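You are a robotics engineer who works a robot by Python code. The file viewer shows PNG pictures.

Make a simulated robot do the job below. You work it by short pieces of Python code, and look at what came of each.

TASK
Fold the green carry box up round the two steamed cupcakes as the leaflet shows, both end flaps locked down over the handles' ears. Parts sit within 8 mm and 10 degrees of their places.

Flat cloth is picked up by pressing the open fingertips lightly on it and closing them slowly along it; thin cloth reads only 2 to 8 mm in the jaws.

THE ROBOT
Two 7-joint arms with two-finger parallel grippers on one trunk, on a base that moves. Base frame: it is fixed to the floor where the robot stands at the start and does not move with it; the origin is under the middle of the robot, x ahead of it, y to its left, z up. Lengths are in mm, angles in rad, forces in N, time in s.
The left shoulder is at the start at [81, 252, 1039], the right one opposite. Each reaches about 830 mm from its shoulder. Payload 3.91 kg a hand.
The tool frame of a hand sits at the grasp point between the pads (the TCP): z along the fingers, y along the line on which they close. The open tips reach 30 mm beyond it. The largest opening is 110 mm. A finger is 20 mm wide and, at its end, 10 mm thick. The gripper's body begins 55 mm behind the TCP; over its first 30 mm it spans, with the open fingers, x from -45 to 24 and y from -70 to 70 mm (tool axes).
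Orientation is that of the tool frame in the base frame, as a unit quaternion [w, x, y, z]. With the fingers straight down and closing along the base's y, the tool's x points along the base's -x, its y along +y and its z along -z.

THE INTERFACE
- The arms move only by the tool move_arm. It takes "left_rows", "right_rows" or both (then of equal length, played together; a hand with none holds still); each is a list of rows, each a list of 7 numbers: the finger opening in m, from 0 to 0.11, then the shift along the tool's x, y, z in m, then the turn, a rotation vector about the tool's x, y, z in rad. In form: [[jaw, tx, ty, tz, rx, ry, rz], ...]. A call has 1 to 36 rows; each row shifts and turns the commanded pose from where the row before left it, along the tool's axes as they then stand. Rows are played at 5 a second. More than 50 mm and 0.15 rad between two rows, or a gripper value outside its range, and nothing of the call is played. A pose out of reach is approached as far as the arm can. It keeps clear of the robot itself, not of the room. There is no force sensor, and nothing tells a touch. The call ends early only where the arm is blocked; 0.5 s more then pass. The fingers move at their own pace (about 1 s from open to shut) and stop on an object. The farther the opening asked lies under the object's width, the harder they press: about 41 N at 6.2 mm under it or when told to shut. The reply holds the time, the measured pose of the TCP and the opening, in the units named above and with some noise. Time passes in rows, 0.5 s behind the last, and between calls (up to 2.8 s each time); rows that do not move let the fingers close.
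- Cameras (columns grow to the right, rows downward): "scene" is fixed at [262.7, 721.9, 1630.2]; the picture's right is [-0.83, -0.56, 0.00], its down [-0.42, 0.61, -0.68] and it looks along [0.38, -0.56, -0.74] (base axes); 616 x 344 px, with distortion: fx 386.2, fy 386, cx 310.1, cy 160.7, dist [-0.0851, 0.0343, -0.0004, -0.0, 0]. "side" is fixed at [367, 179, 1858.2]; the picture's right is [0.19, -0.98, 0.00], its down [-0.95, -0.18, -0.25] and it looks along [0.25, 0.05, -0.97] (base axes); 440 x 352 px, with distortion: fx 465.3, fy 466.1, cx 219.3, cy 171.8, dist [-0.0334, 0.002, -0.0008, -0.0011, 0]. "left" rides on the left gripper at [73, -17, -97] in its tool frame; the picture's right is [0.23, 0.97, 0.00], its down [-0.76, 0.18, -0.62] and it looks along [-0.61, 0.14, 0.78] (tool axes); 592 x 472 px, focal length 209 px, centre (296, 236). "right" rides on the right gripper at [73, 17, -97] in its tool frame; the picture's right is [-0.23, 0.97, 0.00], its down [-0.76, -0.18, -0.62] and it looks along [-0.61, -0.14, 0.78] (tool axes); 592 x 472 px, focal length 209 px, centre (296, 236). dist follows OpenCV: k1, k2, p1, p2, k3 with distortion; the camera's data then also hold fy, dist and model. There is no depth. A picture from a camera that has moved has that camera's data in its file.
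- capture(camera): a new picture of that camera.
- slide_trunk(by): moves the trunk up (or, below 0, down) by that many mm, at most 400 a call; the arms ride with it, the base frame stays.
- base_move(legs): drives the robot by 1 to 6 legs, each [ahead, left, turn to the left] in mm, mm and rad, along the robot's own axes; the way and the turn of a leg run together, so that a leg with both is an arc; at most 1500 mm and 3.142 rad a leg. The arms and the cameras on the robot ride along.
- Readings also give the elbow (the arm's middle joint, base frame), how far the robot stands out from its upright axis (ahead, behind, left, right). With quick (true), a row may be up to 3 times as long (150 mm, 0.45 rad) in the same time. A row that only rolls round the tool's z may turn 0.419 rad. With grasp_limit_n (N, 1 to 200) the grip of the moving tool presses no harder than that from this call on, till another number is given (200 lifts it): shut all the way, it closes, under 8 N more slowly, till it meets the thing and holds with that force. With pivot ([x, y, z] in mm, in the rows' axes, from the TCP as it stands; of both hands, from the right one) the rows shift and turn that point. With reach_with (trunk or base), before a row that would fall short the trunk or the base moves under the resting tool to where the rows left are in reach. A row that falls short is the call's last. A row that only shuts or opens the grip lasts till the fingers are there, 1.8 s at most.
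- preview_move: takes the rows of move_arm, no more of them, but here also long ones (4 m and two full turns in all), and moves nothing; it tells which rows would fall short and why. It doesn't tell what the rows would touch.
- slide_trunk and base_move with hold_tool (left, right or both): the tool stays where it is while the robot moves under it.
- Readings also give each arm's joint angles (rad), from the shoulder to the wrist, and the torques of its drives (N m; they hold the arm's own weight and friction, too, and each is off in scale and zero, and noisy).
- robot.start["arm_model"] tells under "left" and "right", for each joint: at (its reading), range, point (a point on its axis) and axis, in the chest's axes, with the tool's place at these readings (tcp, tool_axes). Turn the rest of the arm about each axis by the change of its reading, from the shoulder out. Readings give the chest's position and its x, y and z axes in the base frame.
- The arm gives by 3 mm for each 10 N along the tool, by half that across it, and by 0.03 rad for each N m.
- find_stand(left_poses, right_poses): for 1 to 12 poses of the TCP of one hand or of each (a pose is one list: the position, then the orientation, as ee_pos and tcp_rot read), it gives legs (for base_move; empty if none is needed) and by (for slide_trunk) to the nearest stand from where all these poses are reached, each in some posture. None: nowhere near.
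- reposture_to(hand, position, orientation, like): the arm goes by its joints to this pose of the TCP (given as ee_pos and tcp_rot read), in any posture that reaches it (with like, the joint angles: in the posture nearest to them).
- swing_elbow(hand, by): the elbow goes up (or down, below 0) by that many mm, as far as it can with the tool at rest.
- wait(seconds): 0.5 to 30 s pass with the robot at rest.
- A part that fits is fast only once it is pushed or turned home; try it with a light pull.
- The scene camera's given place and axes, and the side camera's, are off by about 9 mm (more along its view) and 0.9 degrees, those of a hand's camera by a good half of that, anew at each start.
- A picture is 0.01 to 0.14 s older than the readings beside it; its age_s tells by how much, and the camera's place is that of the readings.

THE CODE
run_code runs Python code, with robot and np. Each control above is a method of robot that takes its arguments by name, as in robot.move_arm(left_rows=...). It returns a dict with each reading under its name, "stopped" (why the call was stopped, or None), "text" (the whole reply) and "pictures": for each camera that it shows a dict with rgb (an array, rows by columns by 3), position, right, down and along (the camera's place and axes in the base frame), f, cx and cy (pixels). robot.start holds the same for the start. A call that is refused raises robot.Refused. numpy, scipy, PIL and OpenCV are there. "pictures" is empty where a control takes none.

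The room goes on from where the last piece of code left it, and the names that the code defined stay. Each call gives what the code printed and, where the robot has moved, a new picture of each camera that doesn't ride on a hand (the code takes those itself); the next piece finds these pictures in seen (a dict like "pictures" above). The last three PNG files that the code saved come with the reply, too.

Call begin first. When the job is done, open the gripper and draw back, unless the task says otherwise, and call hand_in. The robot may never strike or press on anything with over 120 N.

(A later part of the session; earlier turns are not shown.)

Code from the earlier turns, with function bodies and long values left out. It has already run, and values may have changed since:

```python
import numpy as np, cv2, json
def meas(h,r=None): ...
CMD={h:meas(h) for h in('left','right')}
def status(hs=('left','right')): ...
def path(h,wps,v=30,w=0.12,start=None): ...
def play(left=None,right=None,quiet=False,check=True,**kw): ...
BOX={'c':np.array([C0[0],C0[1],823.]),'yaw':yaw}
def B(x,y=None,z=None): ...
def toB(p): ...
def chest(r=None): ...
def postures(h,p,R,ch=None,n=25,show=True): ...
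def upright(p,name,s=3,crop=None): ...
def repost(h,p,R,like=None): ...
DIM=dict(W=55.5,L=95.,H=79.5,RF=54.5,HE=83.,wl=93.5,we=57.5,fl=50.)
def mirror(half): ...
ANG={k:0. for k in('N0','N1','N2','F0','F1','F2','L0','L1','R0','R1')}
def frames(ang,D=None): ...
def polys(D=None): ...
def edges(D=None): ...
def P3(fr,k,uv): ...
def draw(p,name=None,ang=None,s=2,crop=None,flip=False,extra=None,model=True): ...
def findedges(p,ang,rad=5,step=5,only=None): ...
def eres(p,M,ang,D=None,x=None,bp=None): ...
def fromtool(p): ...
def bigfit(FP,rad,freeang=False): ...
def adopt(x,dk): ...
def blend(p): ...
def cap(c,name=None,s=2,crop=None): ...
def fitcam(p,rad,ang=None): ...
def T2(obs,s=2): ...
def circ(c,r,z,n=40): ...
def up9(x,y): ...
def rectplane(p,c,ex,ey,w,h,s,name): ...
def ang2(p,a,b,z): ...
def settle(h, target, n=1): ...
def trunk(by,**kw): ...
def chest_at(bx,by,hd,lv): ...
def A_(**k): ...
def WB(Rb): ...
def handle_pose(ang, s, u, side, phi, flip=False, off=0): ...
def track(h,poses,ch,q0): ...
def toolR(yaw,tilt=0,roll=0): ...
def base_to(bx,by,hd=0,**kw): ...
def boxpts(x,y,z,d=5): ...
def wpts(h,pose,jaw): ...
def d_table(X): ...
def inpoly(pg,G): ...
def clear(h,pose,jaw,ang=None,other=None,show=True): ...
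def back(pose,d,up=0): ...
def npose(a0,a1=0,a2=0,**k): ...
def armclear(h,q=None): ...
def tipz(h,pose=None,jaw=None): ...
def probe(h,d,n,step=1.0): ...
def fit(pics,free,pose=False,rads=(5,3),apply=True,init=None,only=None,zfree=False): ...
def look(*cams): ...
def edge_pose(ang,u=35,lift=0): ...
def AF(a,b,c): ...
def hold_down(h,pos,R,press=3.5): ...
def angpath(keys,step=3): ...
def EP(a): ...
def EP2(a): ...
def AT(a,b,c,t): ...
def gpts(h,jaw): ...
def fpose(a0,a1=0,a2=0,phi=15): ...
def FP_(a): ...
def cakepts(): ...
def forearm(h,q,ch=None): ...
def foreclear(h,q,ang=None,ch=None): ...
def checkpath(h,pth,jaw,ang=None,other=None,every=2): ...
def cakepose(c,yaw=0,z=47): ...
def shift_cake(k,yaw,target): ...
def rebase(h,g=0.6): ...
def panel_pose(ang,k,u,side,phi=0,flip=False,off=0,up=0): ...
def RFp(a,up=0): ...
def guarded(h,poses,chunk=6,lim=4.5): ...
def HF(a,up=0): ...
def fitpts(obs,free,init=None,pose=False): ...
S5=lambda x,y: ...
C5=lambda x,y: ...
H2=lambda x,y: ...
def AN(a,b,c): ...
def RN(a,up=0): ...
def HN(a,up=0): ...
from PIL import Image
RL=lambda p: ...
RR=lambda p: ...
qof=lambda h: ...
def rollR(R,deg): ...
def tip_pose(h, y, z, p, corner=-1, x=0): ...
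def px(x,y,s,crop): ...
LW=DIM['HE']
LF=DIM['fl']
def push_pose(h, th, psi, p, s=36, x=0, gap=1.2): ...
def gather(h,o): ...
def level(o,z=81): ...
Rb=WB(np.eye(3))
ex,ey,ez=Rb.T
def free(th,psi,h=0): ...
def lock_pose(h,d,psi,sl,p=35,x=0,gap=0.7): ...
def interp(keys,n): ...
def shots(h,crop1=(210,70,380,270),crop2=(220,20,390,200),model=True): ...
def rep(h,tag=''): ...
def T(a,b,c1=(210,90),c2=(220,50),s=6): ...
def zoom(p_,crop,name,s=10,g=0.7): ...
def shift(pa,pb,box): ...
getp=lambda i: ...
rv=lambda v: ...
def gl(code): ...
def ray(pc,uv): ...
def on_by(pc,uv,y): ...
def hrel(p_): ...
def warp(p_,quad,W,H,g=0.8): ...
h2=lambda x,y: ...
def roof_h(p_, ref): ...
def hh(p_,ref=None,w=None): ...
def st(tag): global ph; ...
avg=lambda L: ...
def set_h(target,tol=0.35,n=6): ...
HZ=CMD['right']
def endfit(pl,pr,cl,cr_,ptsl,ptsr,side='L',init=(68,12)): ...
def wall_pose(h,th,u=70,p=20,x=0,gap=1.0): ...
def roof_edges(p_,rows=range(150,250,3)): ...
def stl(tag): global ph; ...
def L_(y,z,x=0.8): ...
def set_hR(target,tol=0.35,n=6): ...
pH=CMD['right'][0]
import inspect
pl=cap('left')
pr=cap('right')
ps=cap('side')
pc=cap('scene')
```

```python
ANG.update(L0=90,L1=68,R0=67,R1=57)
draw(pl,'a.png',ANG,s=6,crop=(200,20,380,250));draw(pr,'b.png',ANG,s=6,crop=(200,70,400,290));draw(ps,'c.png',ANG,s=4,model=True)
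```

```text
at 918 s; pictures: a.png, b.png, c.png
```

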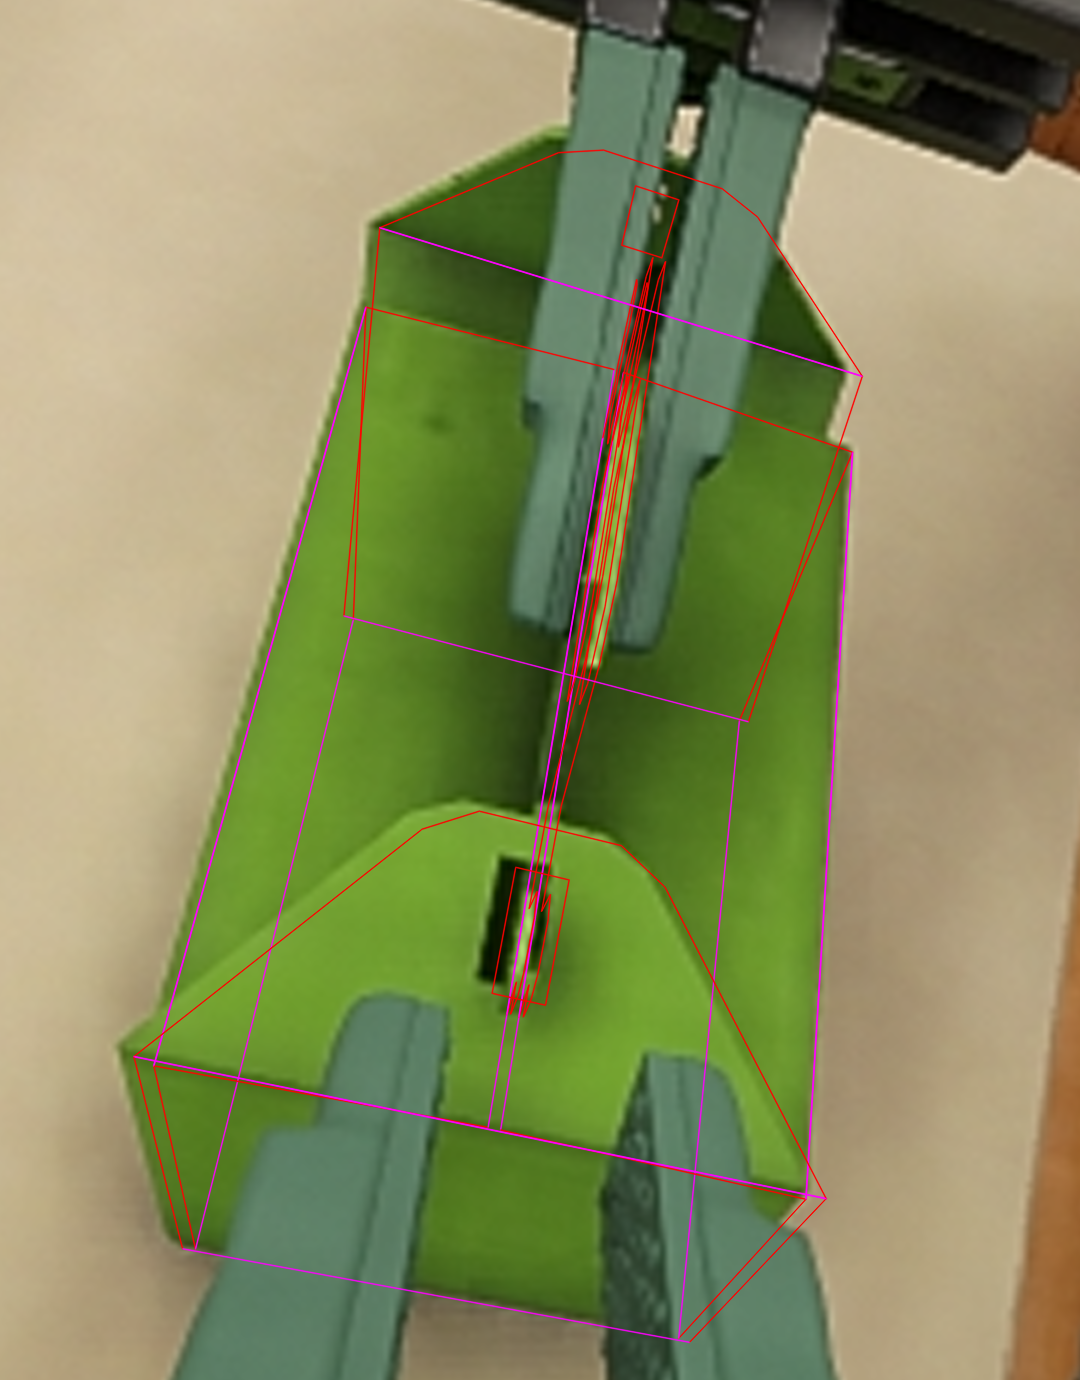

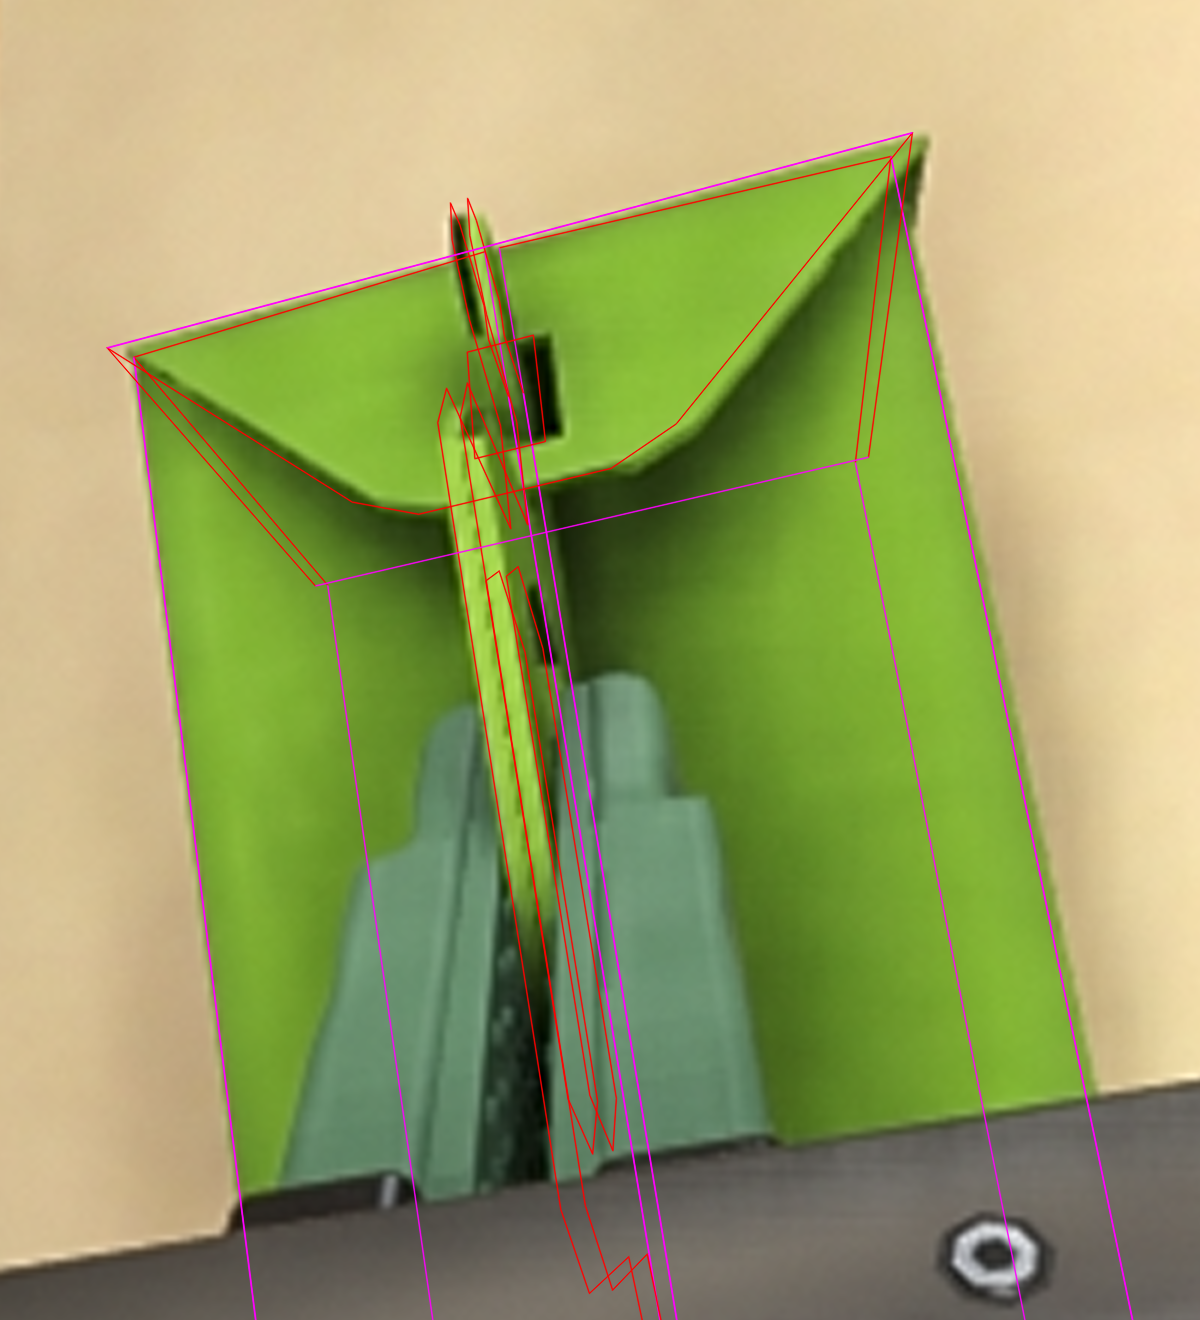

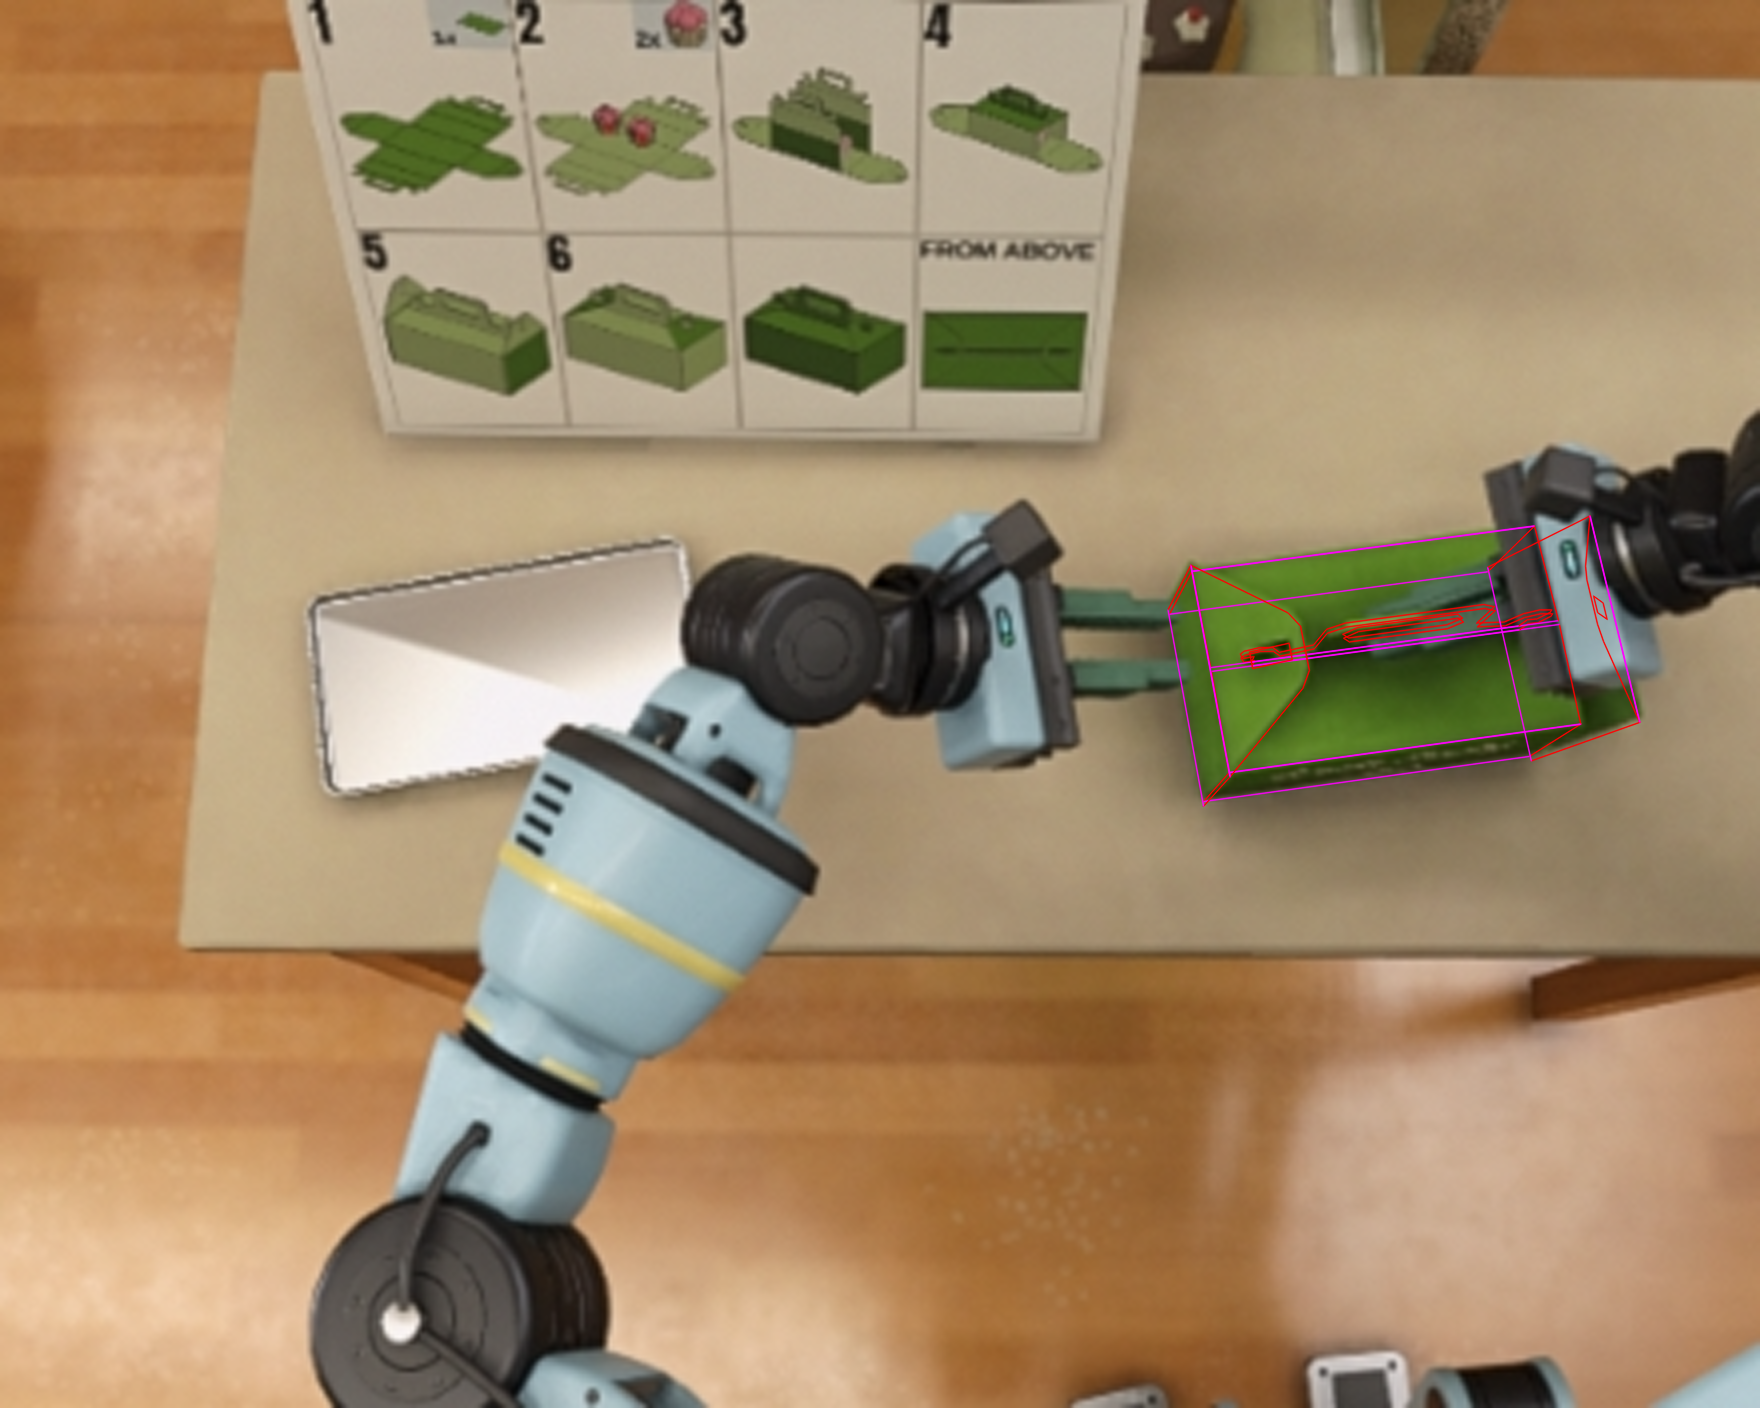

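```python
wp=wall_pose('left',78,x=2)
print(toB(wp[0]),toB(wall_pose('left',90,x=2)[0]))
clear('left',wall_pose('left',90,x=2),0.02,ANG)
play(left=path('left',[(B(2,160,120),RL(22),0.02),(*wp,0.02)],v=15))
guarded('left',[(*wall_pose('left',t,x=2),0.02) for t in (81,84,86,88,89,90,90)])
pl=cap('left');pr=cap('right')
zoom(pl,(200,60,400,290),'a.png',5);zoom(pr,(220,70,390,220),'b.png',7)
```

```text
[  2.   142.14  69.13] [  2.   127.61  70.86]
{'tabF': 52, 'tabB': 49, 'leaf': 125, 'cake': 31, 'F:N1': 12, 'F:F1': 12, 'F:L0': 1, 'F:L1': 13}
left: pos [634.6 105.7 889.5] err [ 0.07 -0.19 -0.22] ang [ 0.3  -0.29  0.11] open 19.9 q [ 1.46  0.73 -1.18  1.35  2.38 -1.02  1.66] elbow [270.4 314.2 997.6]
left: pos [638.5  91.3 890.5] err [-0.69 -0.83 -0.95] ang [ 0.28 -0.16  0.02] open 19.9 q [ 1.47  0.71 -1.18  1.37  2.37 -0.99  1.69] elbow [279.  311.9 996.6]
pic 348 left
pic 349 right
at 921 s; pictures: scene, side, a.png, b.png
```

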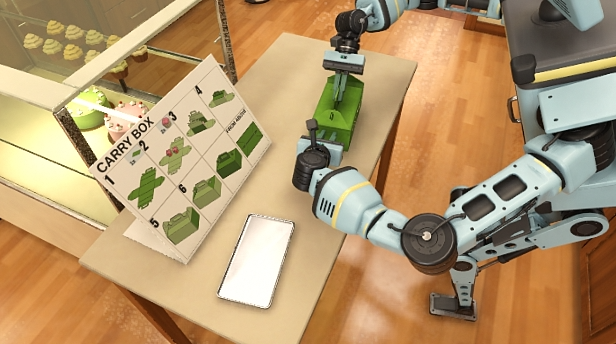

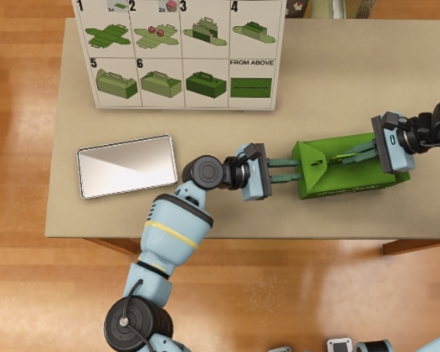

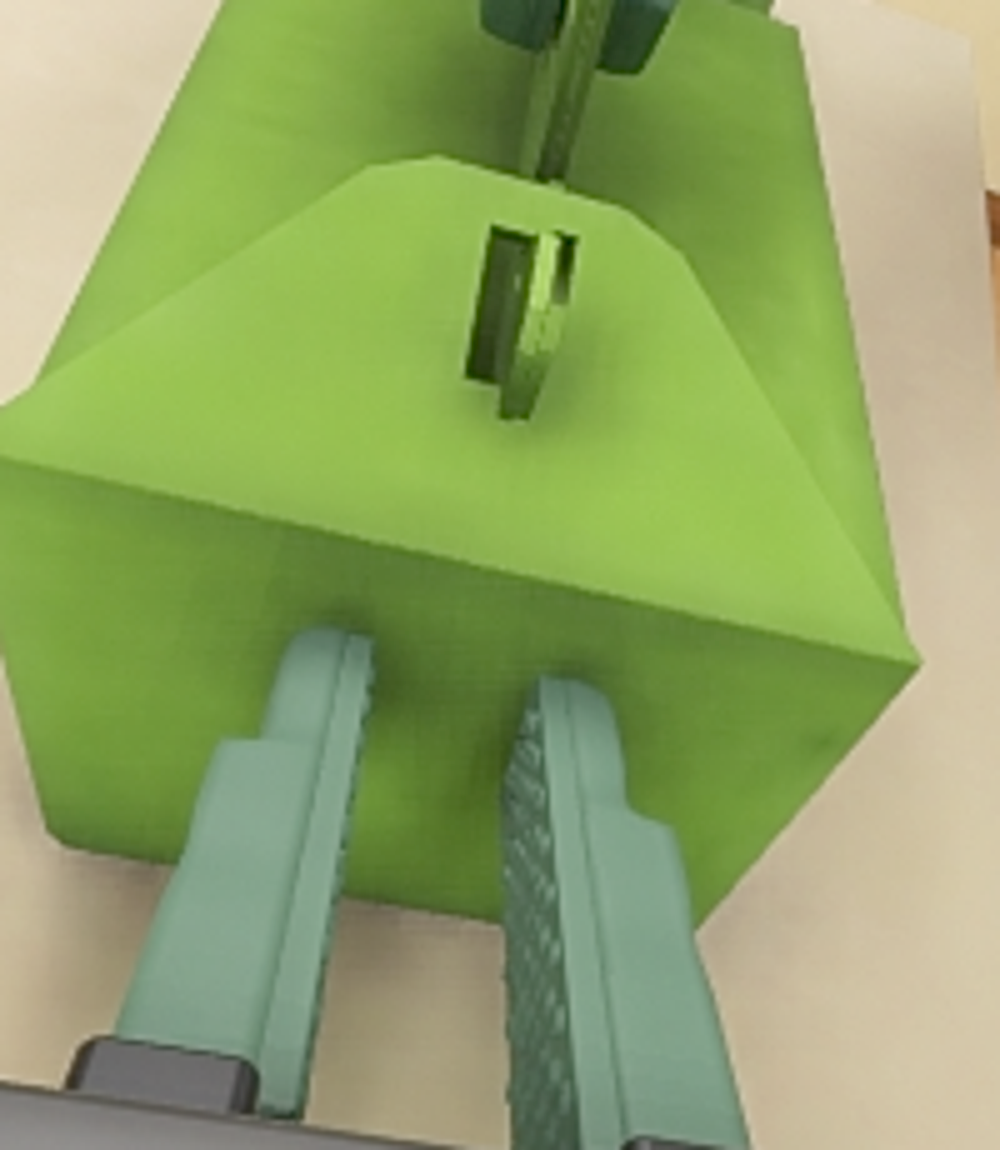

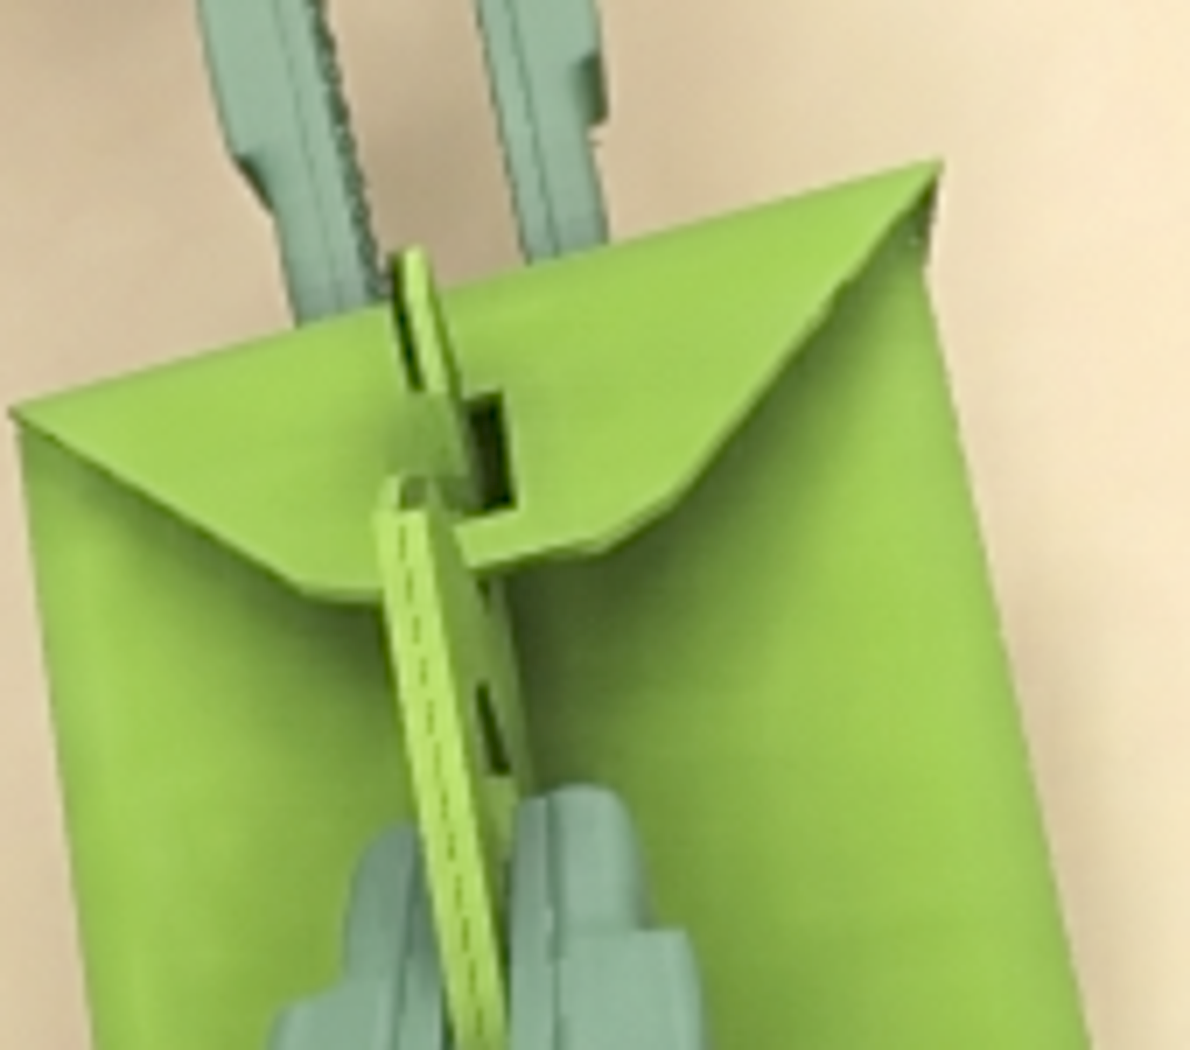

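```python
pA=pl
p=CMD['right'][0]; R=CMD['right'][1]
play(right=[(p+ex*dx,R,j) for dx,j in [(0.5,0.007),(1,0.007),(1,0.0105),(1,0.014),(1,0.018),(1,0.022),(1,0.026),(1,0.030),(1,0.030)]])
pl=cap('left');pr=cap('right')
zoom(pl,(200,20,400,260),'a.png',5);zoom(pr,(210,70,400,280),'b.png',6)
```

```text
right: pos [683.7 -38.4 947.1] err [ 1.47 -2.14 -0.39] ang [-0.11  0.25  0.01] open 30.0 q [ 1.91  0.5  -1.53  1.48 -1.17  0.92 -0.77] elbow [ 619.9 -452.9 1095.5]
pic 350 left
pic 351 right
at 923 s; pictures: scene, side, a.png, b.png
```

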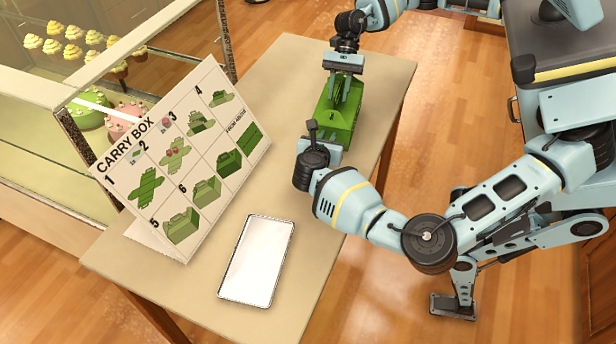

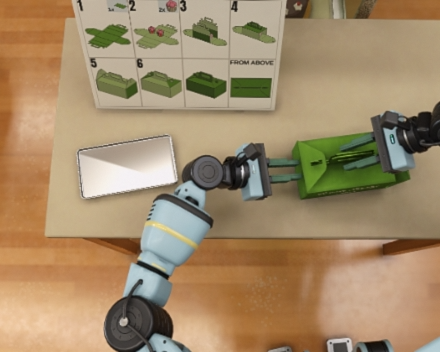

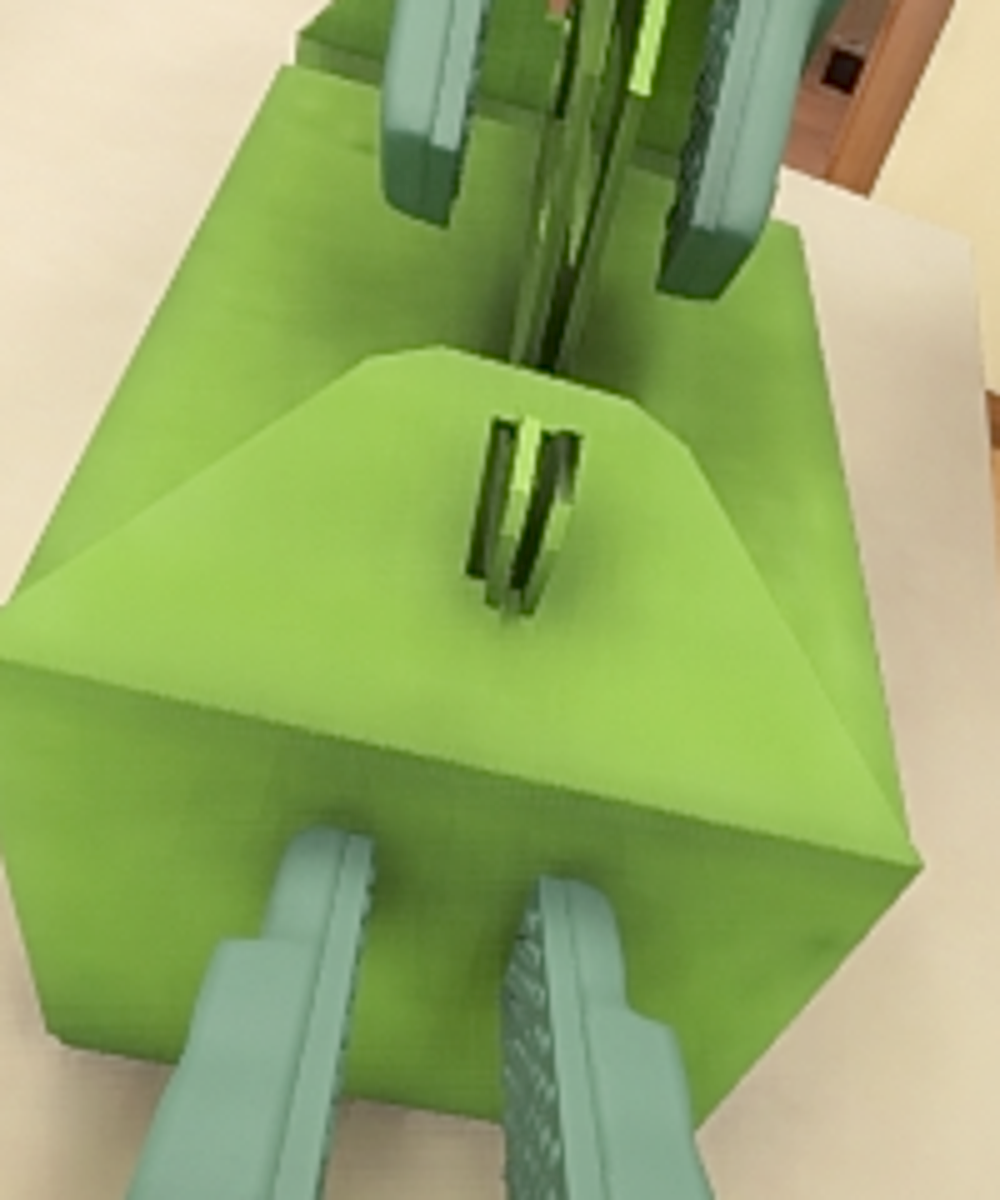

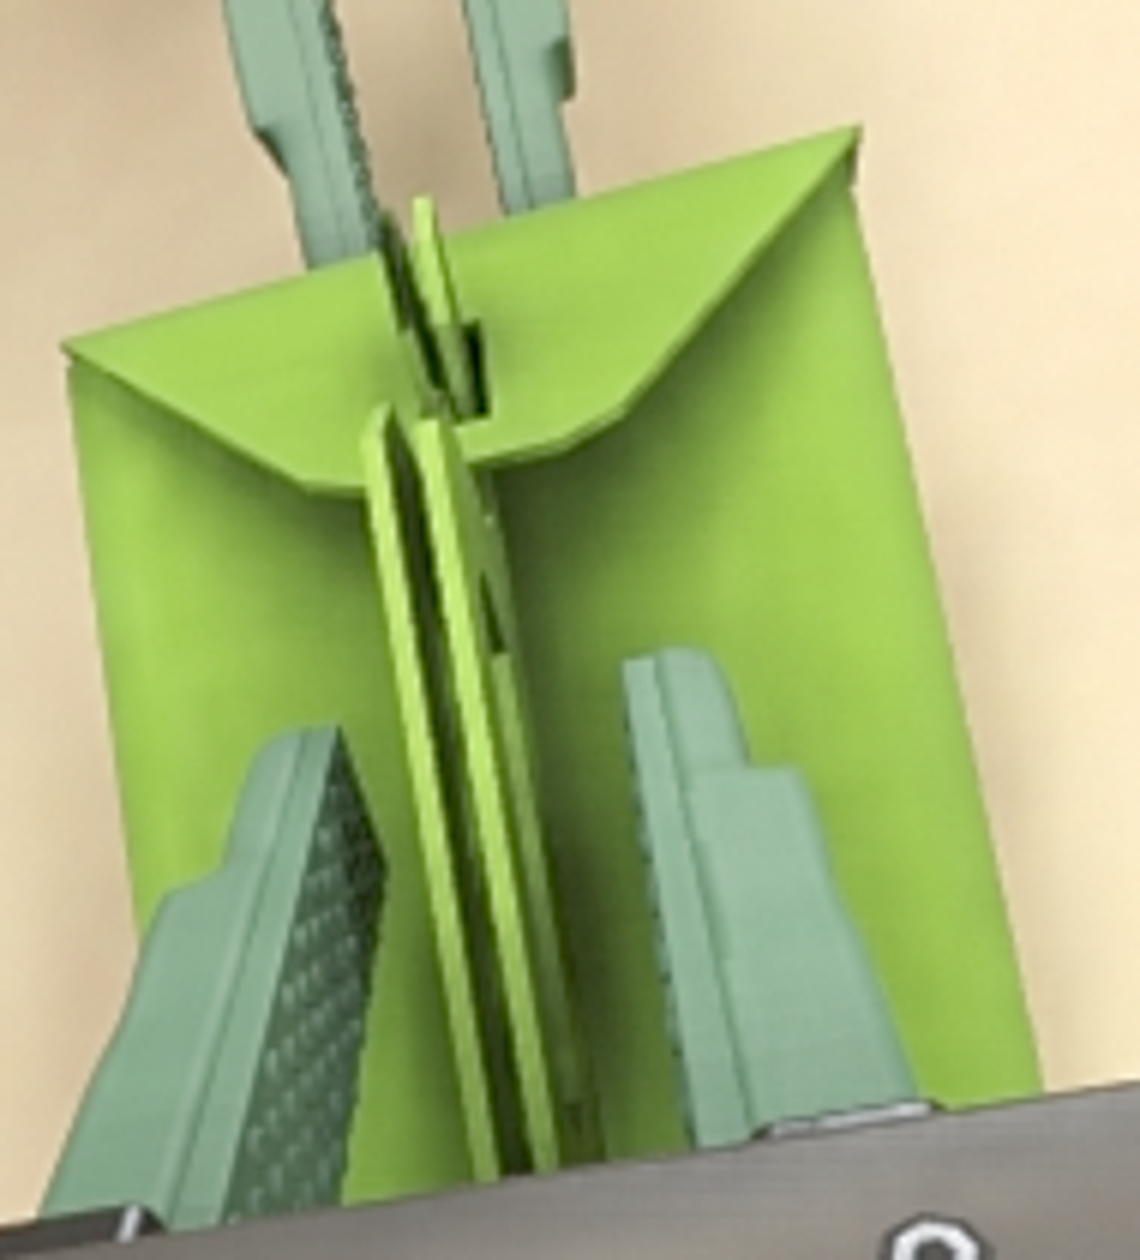

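```python
play(right=path('right',[(B(2,-25,155),RR(45),0.03),(B(2,-50,195),RR(45),0.03),(B(2,-110,215),RR(55),0.03)],v=15))
pA=cap('left'); mA=toB(meas('left')[0])
play(left=[(CMD['left'][0]+ey*3,CMD['left'][1],0.02)]*3)
pl=cap('left'); print(mA,toB(meas('left')[0]))
pr=cap('right')
a=zoom(pA,(270,70,350,180),None,8);b=zoom(pl,(270,70,350,180),None,8);Image.fromarray(np.hstack([a,b])).save('a.png')
draw(pr,'b.png',ANG,s=4,crop=(170,60,420,300))
def flap_pose(h,th,psi,s,roll,dp=0,x=2,off=0):
    # pinch from the flap's tip side; tool axis at absolute angle psi+dp; TCP at distance s from the hinge
    sg=1 if h=='left' else -1
    t,q=np.radians([th,psi]); Hf=np.array([95,0])+LW*np.array([np.cos(t),np.sin(t)])
    C=Hf+s*np.array([np.cos(q),np.sin(q)])+off*np.array([np.sin(q),-np.cos(q)])
    return B(x,sg*C[0],C[1]),rollR((RL if h=='left' else RR)(psi+dp),roll)
for roll in (90,-90):
    poses=[(CMD['right'][0],CMD['right'][1])]
    wps=[(B(2,-110,215),rollR(RR(90),roll)),flap_pose('right',67,124,60,roll,-14),flap_pose('right',70,120,45,roll,-10),flap_pose('right',75,90,45,roll),flap_pose('right',75,75,45,roll)]
    pp=[(a,b) for a,b,_ in path('right',wps,v=20)]
    m,w,Q=track('right',pp,chest(),qof('right')); print(roll,m,w); print(np.round(Q[::4],2))
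```

```text
right: pos [ 713.9 -133.  1036.1] err [-1.47 -0.06  0.51] ang [-0.14  0.36 -0.16] open 30.0 q [ 2.12  0.67 -1.51  1.53 -1.11  1.22 -0.74] elbow [ 611.7 -512.6 1155.7]
pic 352 left
left: pos [637.1  93.7 891.8] err [-1.13 -1.27  0.35] ang [ 0.25 -0.25  0.19] open 19.9 q [ 1.47  0.72 -1.18  1.37  2.37 -0.99  1.69] elbow [276.6 313.8 997.4]
pic 353 left
[  1.15 127.24  69.81] [  0.53 129.77  71.21]
pic 354 right
90 0.3699656528566153 0.000879194973773781
[[ 2.12  0.67 -1.5   1.56 -1.18  1.22 -0.59]
 [ 2.19  0.63 -1.55  1.61 -1.33  1.27 -0.01]
 [ 2.24  0.55 -1.6   1.57 -1.4   1.41  0.49]
 [ 2.3   0.43 -1.68  1.45 -1.35  1.55  0.91]
 [ 2.29  0.27 -1.84  1.36 -1.4   1.61  1.05]
 [ 2.23  0.27 -1.88  1.37 -1.46  1.56  1.07]
 [ 2.11  0.54 -1.68  1.51 -1.41  1.36  0.96]]
-90 0.3648831982142211 4.0143356300594815e-13
[[ 2.1   0.64 -1.48  1.49 -1.13  1.29 -0.86]
 [ 2.15  0.54 -1.5   1.38 -1.15  1.48 -1.28]
 [ 2.23  0.46 -1.6   1.34 -1.2   1.57 -1.69]
 [ 2.3   0.41 -1.69  1.38 -1.29  1.59 -2.06]
 [ 2.28  0.27 -1.83  1.36 -1.41  1.61 -2.09]
 [ 2.22  0.27 -1.87  1.37 -1.46  1.57 -2.07]
 [ 2.1   0.54 -1.66  1.51 -1.41  1.37 -2.18]]
at 927 s; pictures: scene, side, a.png, b.png
```

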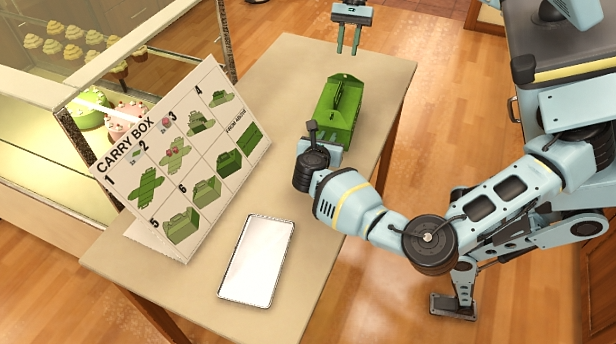

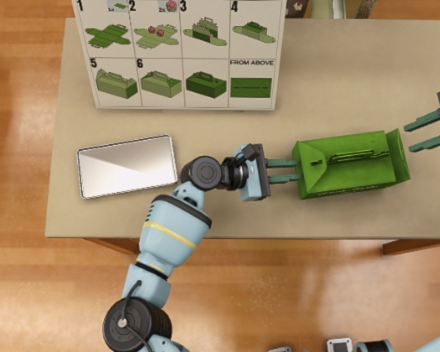

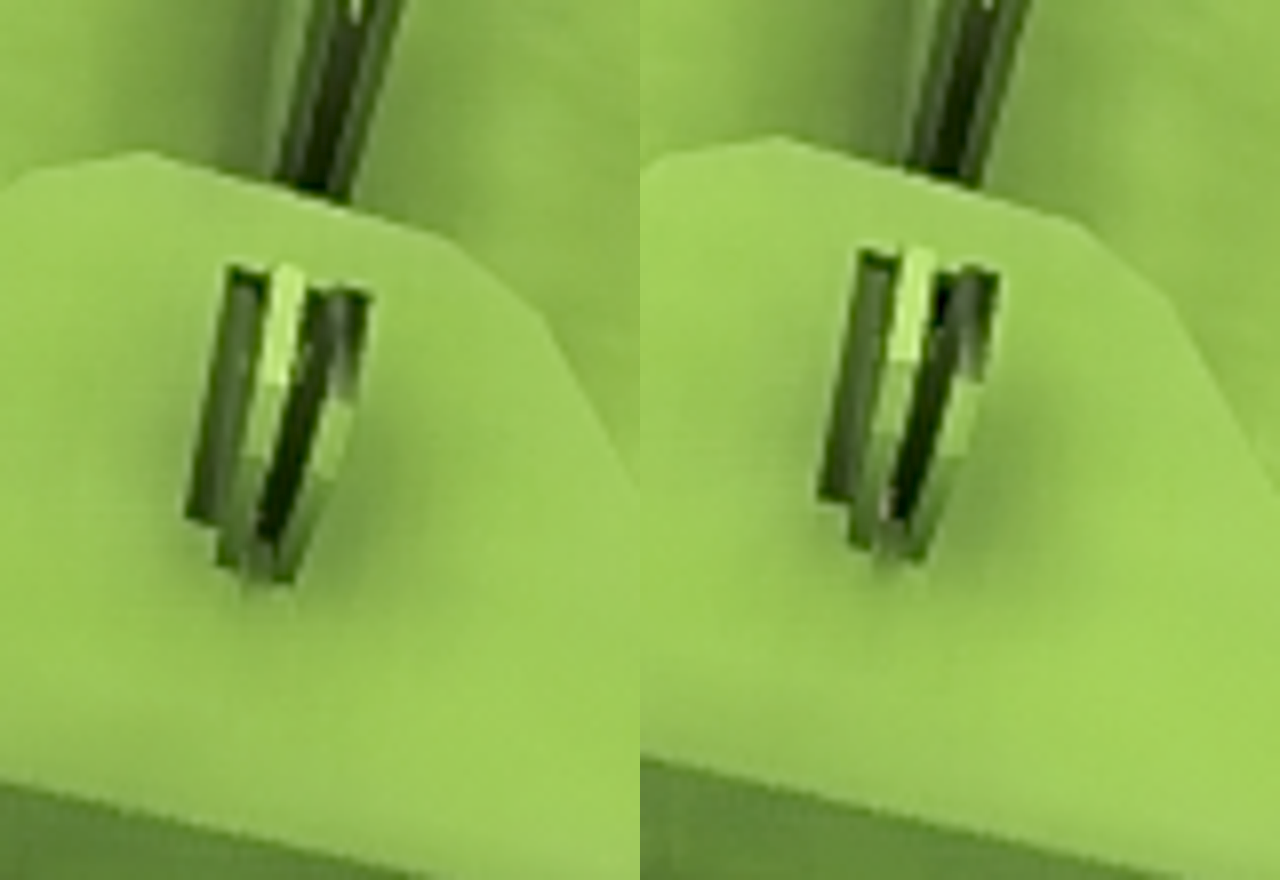

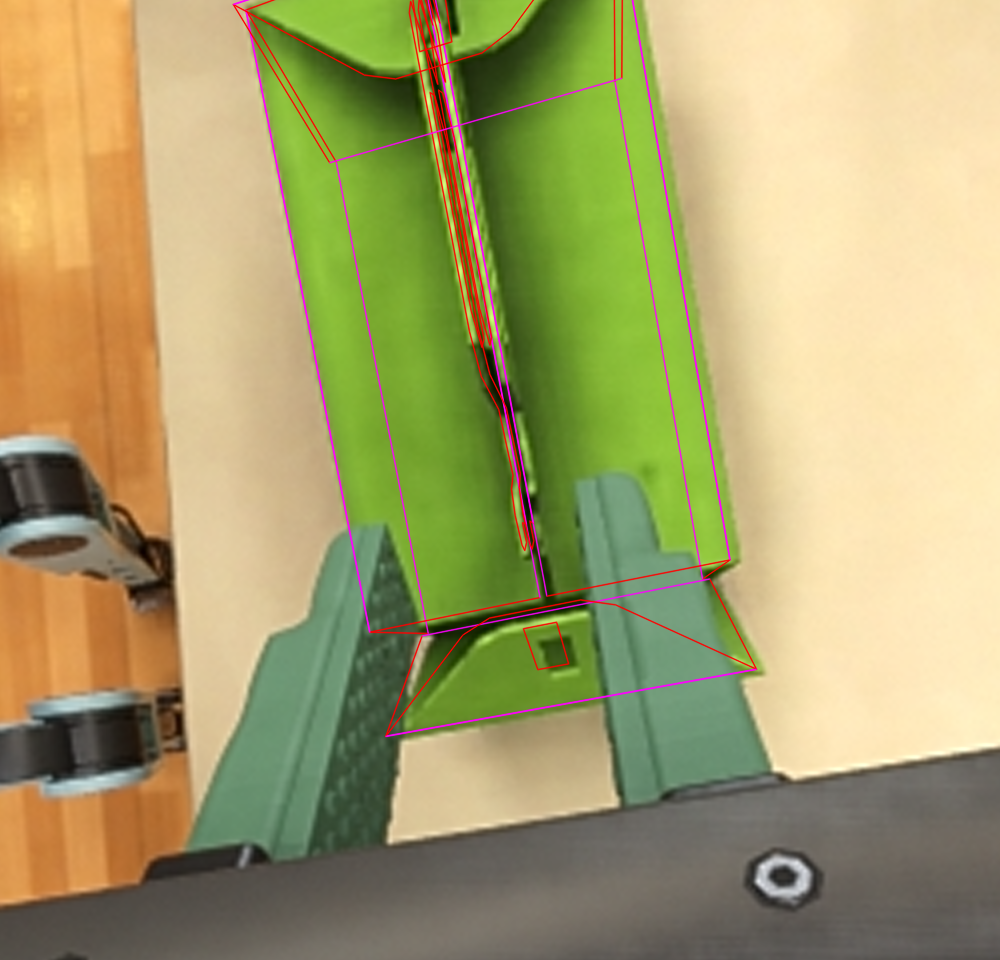

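```python
BOX['c']=BOX['c']+ex*2.2
Rr=rollR(RR(90),90); print('camera side',Rb.T@Rr[:,0])
play(right=path('right',[(B(0,-112,200),Rr,0.04)],v=15,w=0.12))
pr=cap('right'); ANG.update(R1=53)
draw(pr,'b.png',ANG,s=4,crop=(130,100,430,330)); zoom(pr,(130,100,430,330),'a.png',4)
```

```text
camera side [1. 0. 0.]
right: pos [ 715.9 -135.8 1020.4] err [-0.3  -1.03 -0.19] ang [-0.26  0.19 -0.06] open 40.5 q [ 2.4   0.39 -1.89  1.42 -1.22  1.46  0.97] elbow [ 607.8 -422.1 1236.6]
pic 355 right
at 930 s; pictures: scene, side, b.png, a.png
```

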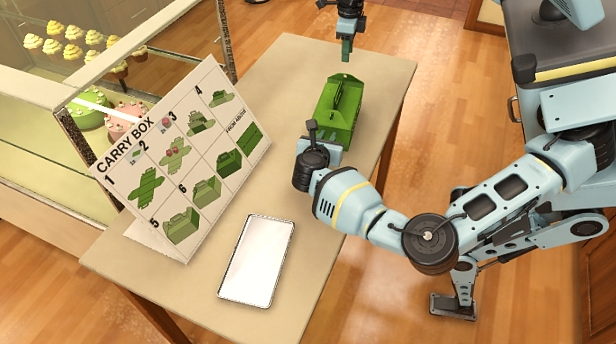

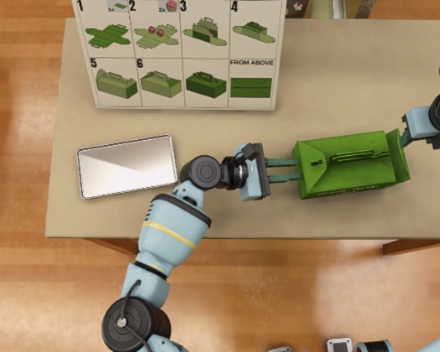

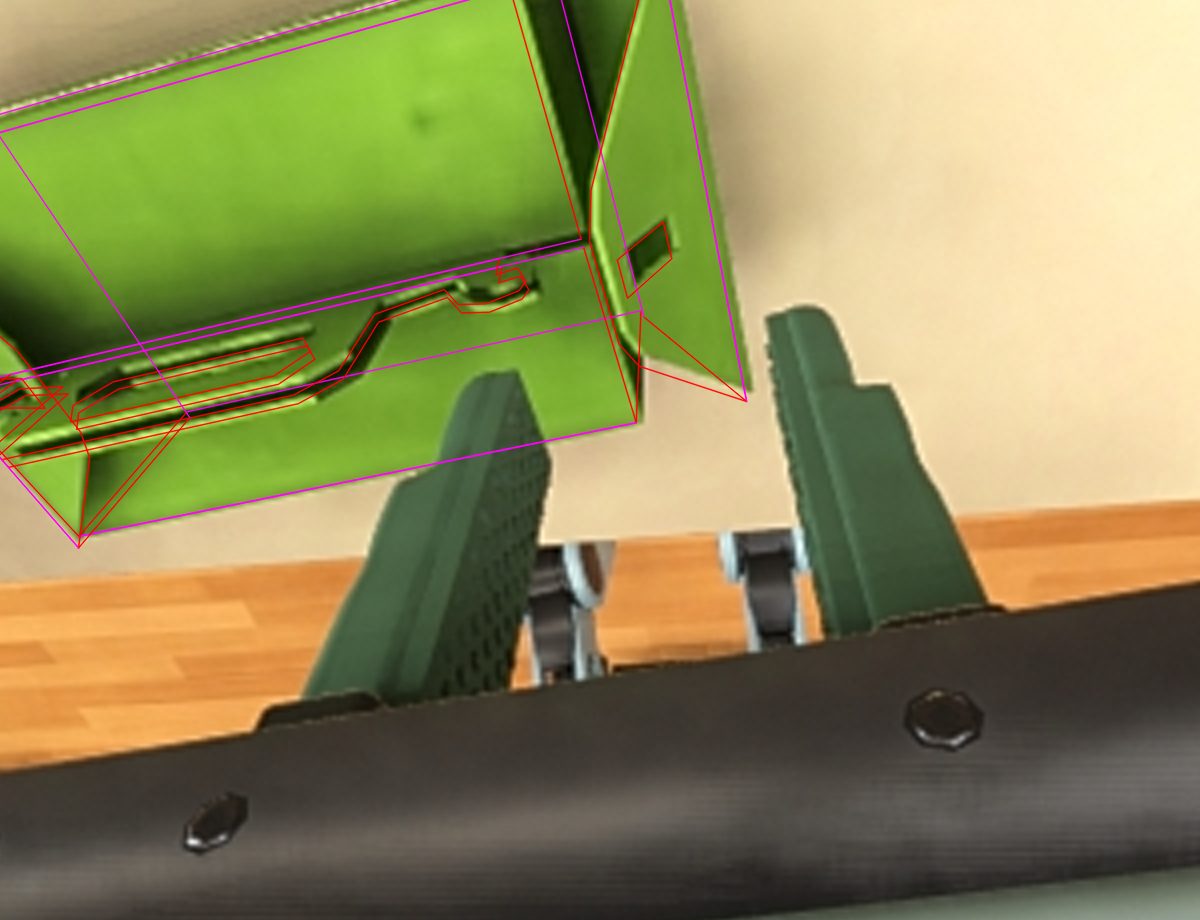

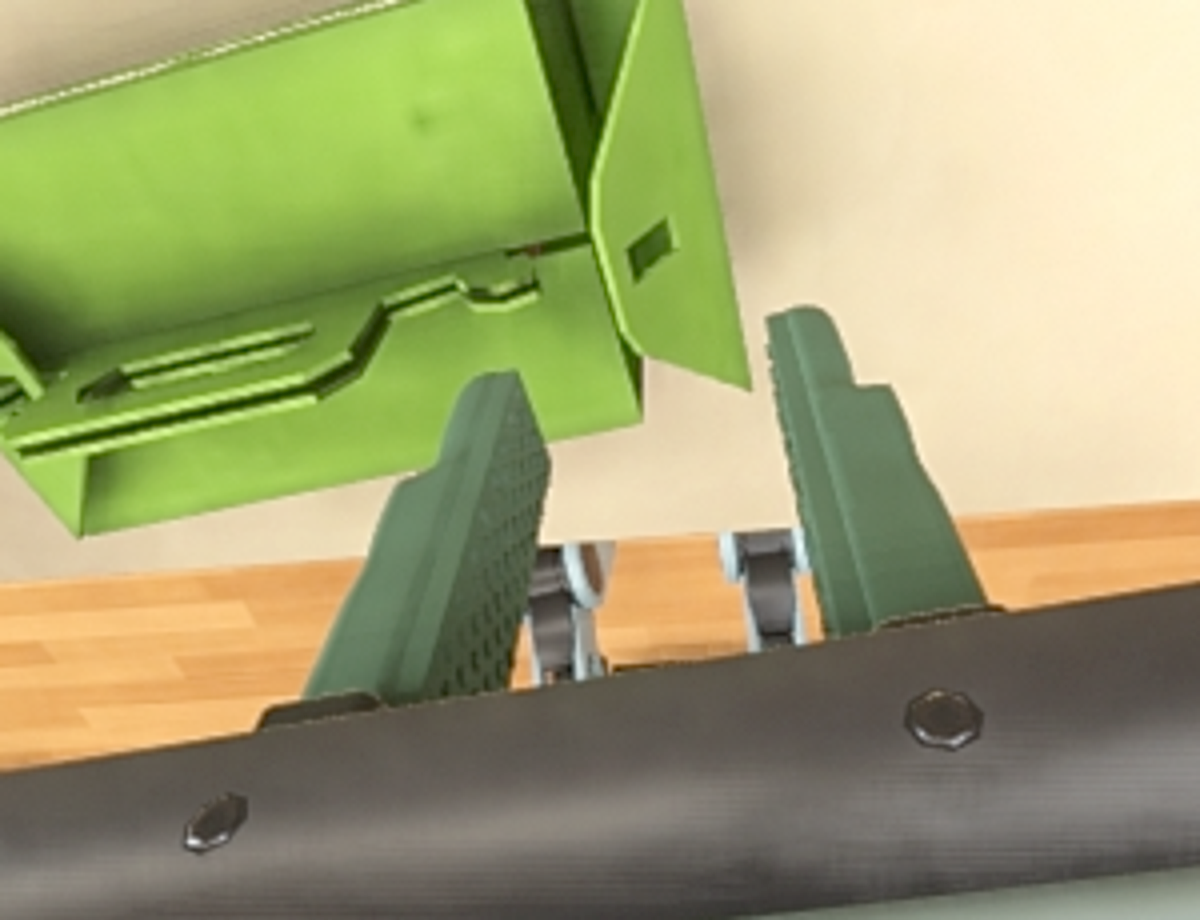

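```python
P0=flap_pose('right',69,108,56,90,x=0)
P0=(P0[0]-ey*1.0,P0[1])
clear('right',P0,0.032,ANG)
pre=(P0[0]-P0[1][:,2]*45,P0[1])
clear('right',pre,0.032,ANG)
play(right=path('right',[(*pre,0.032)],v=15))
guarded('right',path('right',[(*P0,0.032)],v=6))
pr=cap('right'); draw(pr,'b.png',ANG,s=4,crop=(150,80,450,310))
```

```text
{'tabF': 96, 'tabB': 165, 'leaf': 246, 'cake': 49, 'F:N1': 11, 'F:N2': 7, 'B:N2': 24, 'F:F1': 11, 'F:F2': 7, 'B:F2': 24, 'F:R1': 7}
{'tabF': 139, 'tabB': 208, 'leaf': 252, 'cake': 84}
right: pos [ 709.6 -118.5  995.6] err [-1.08 -0.05  0.85] ang [-0.44  0.08 -0.08] open 32.7 q [ 2.39  0.17 -2.    1.3  -1.29  1.61  1.03] elbow [ 598.7 -351.4 1234.2]
right: pos [ 716.1 -133.5  952.4] err [ 0.96 -1.88  0.45] ang [-0.44  0.08 -0.08] open 32.7 q [ 2.33  0.2  -2.03  1.34 -1.35  1.54  1.06] elbow [ 605.4 -360.4 1214.4]
pic 356 right
at 934 s; pictures: scene, side, b.png
```

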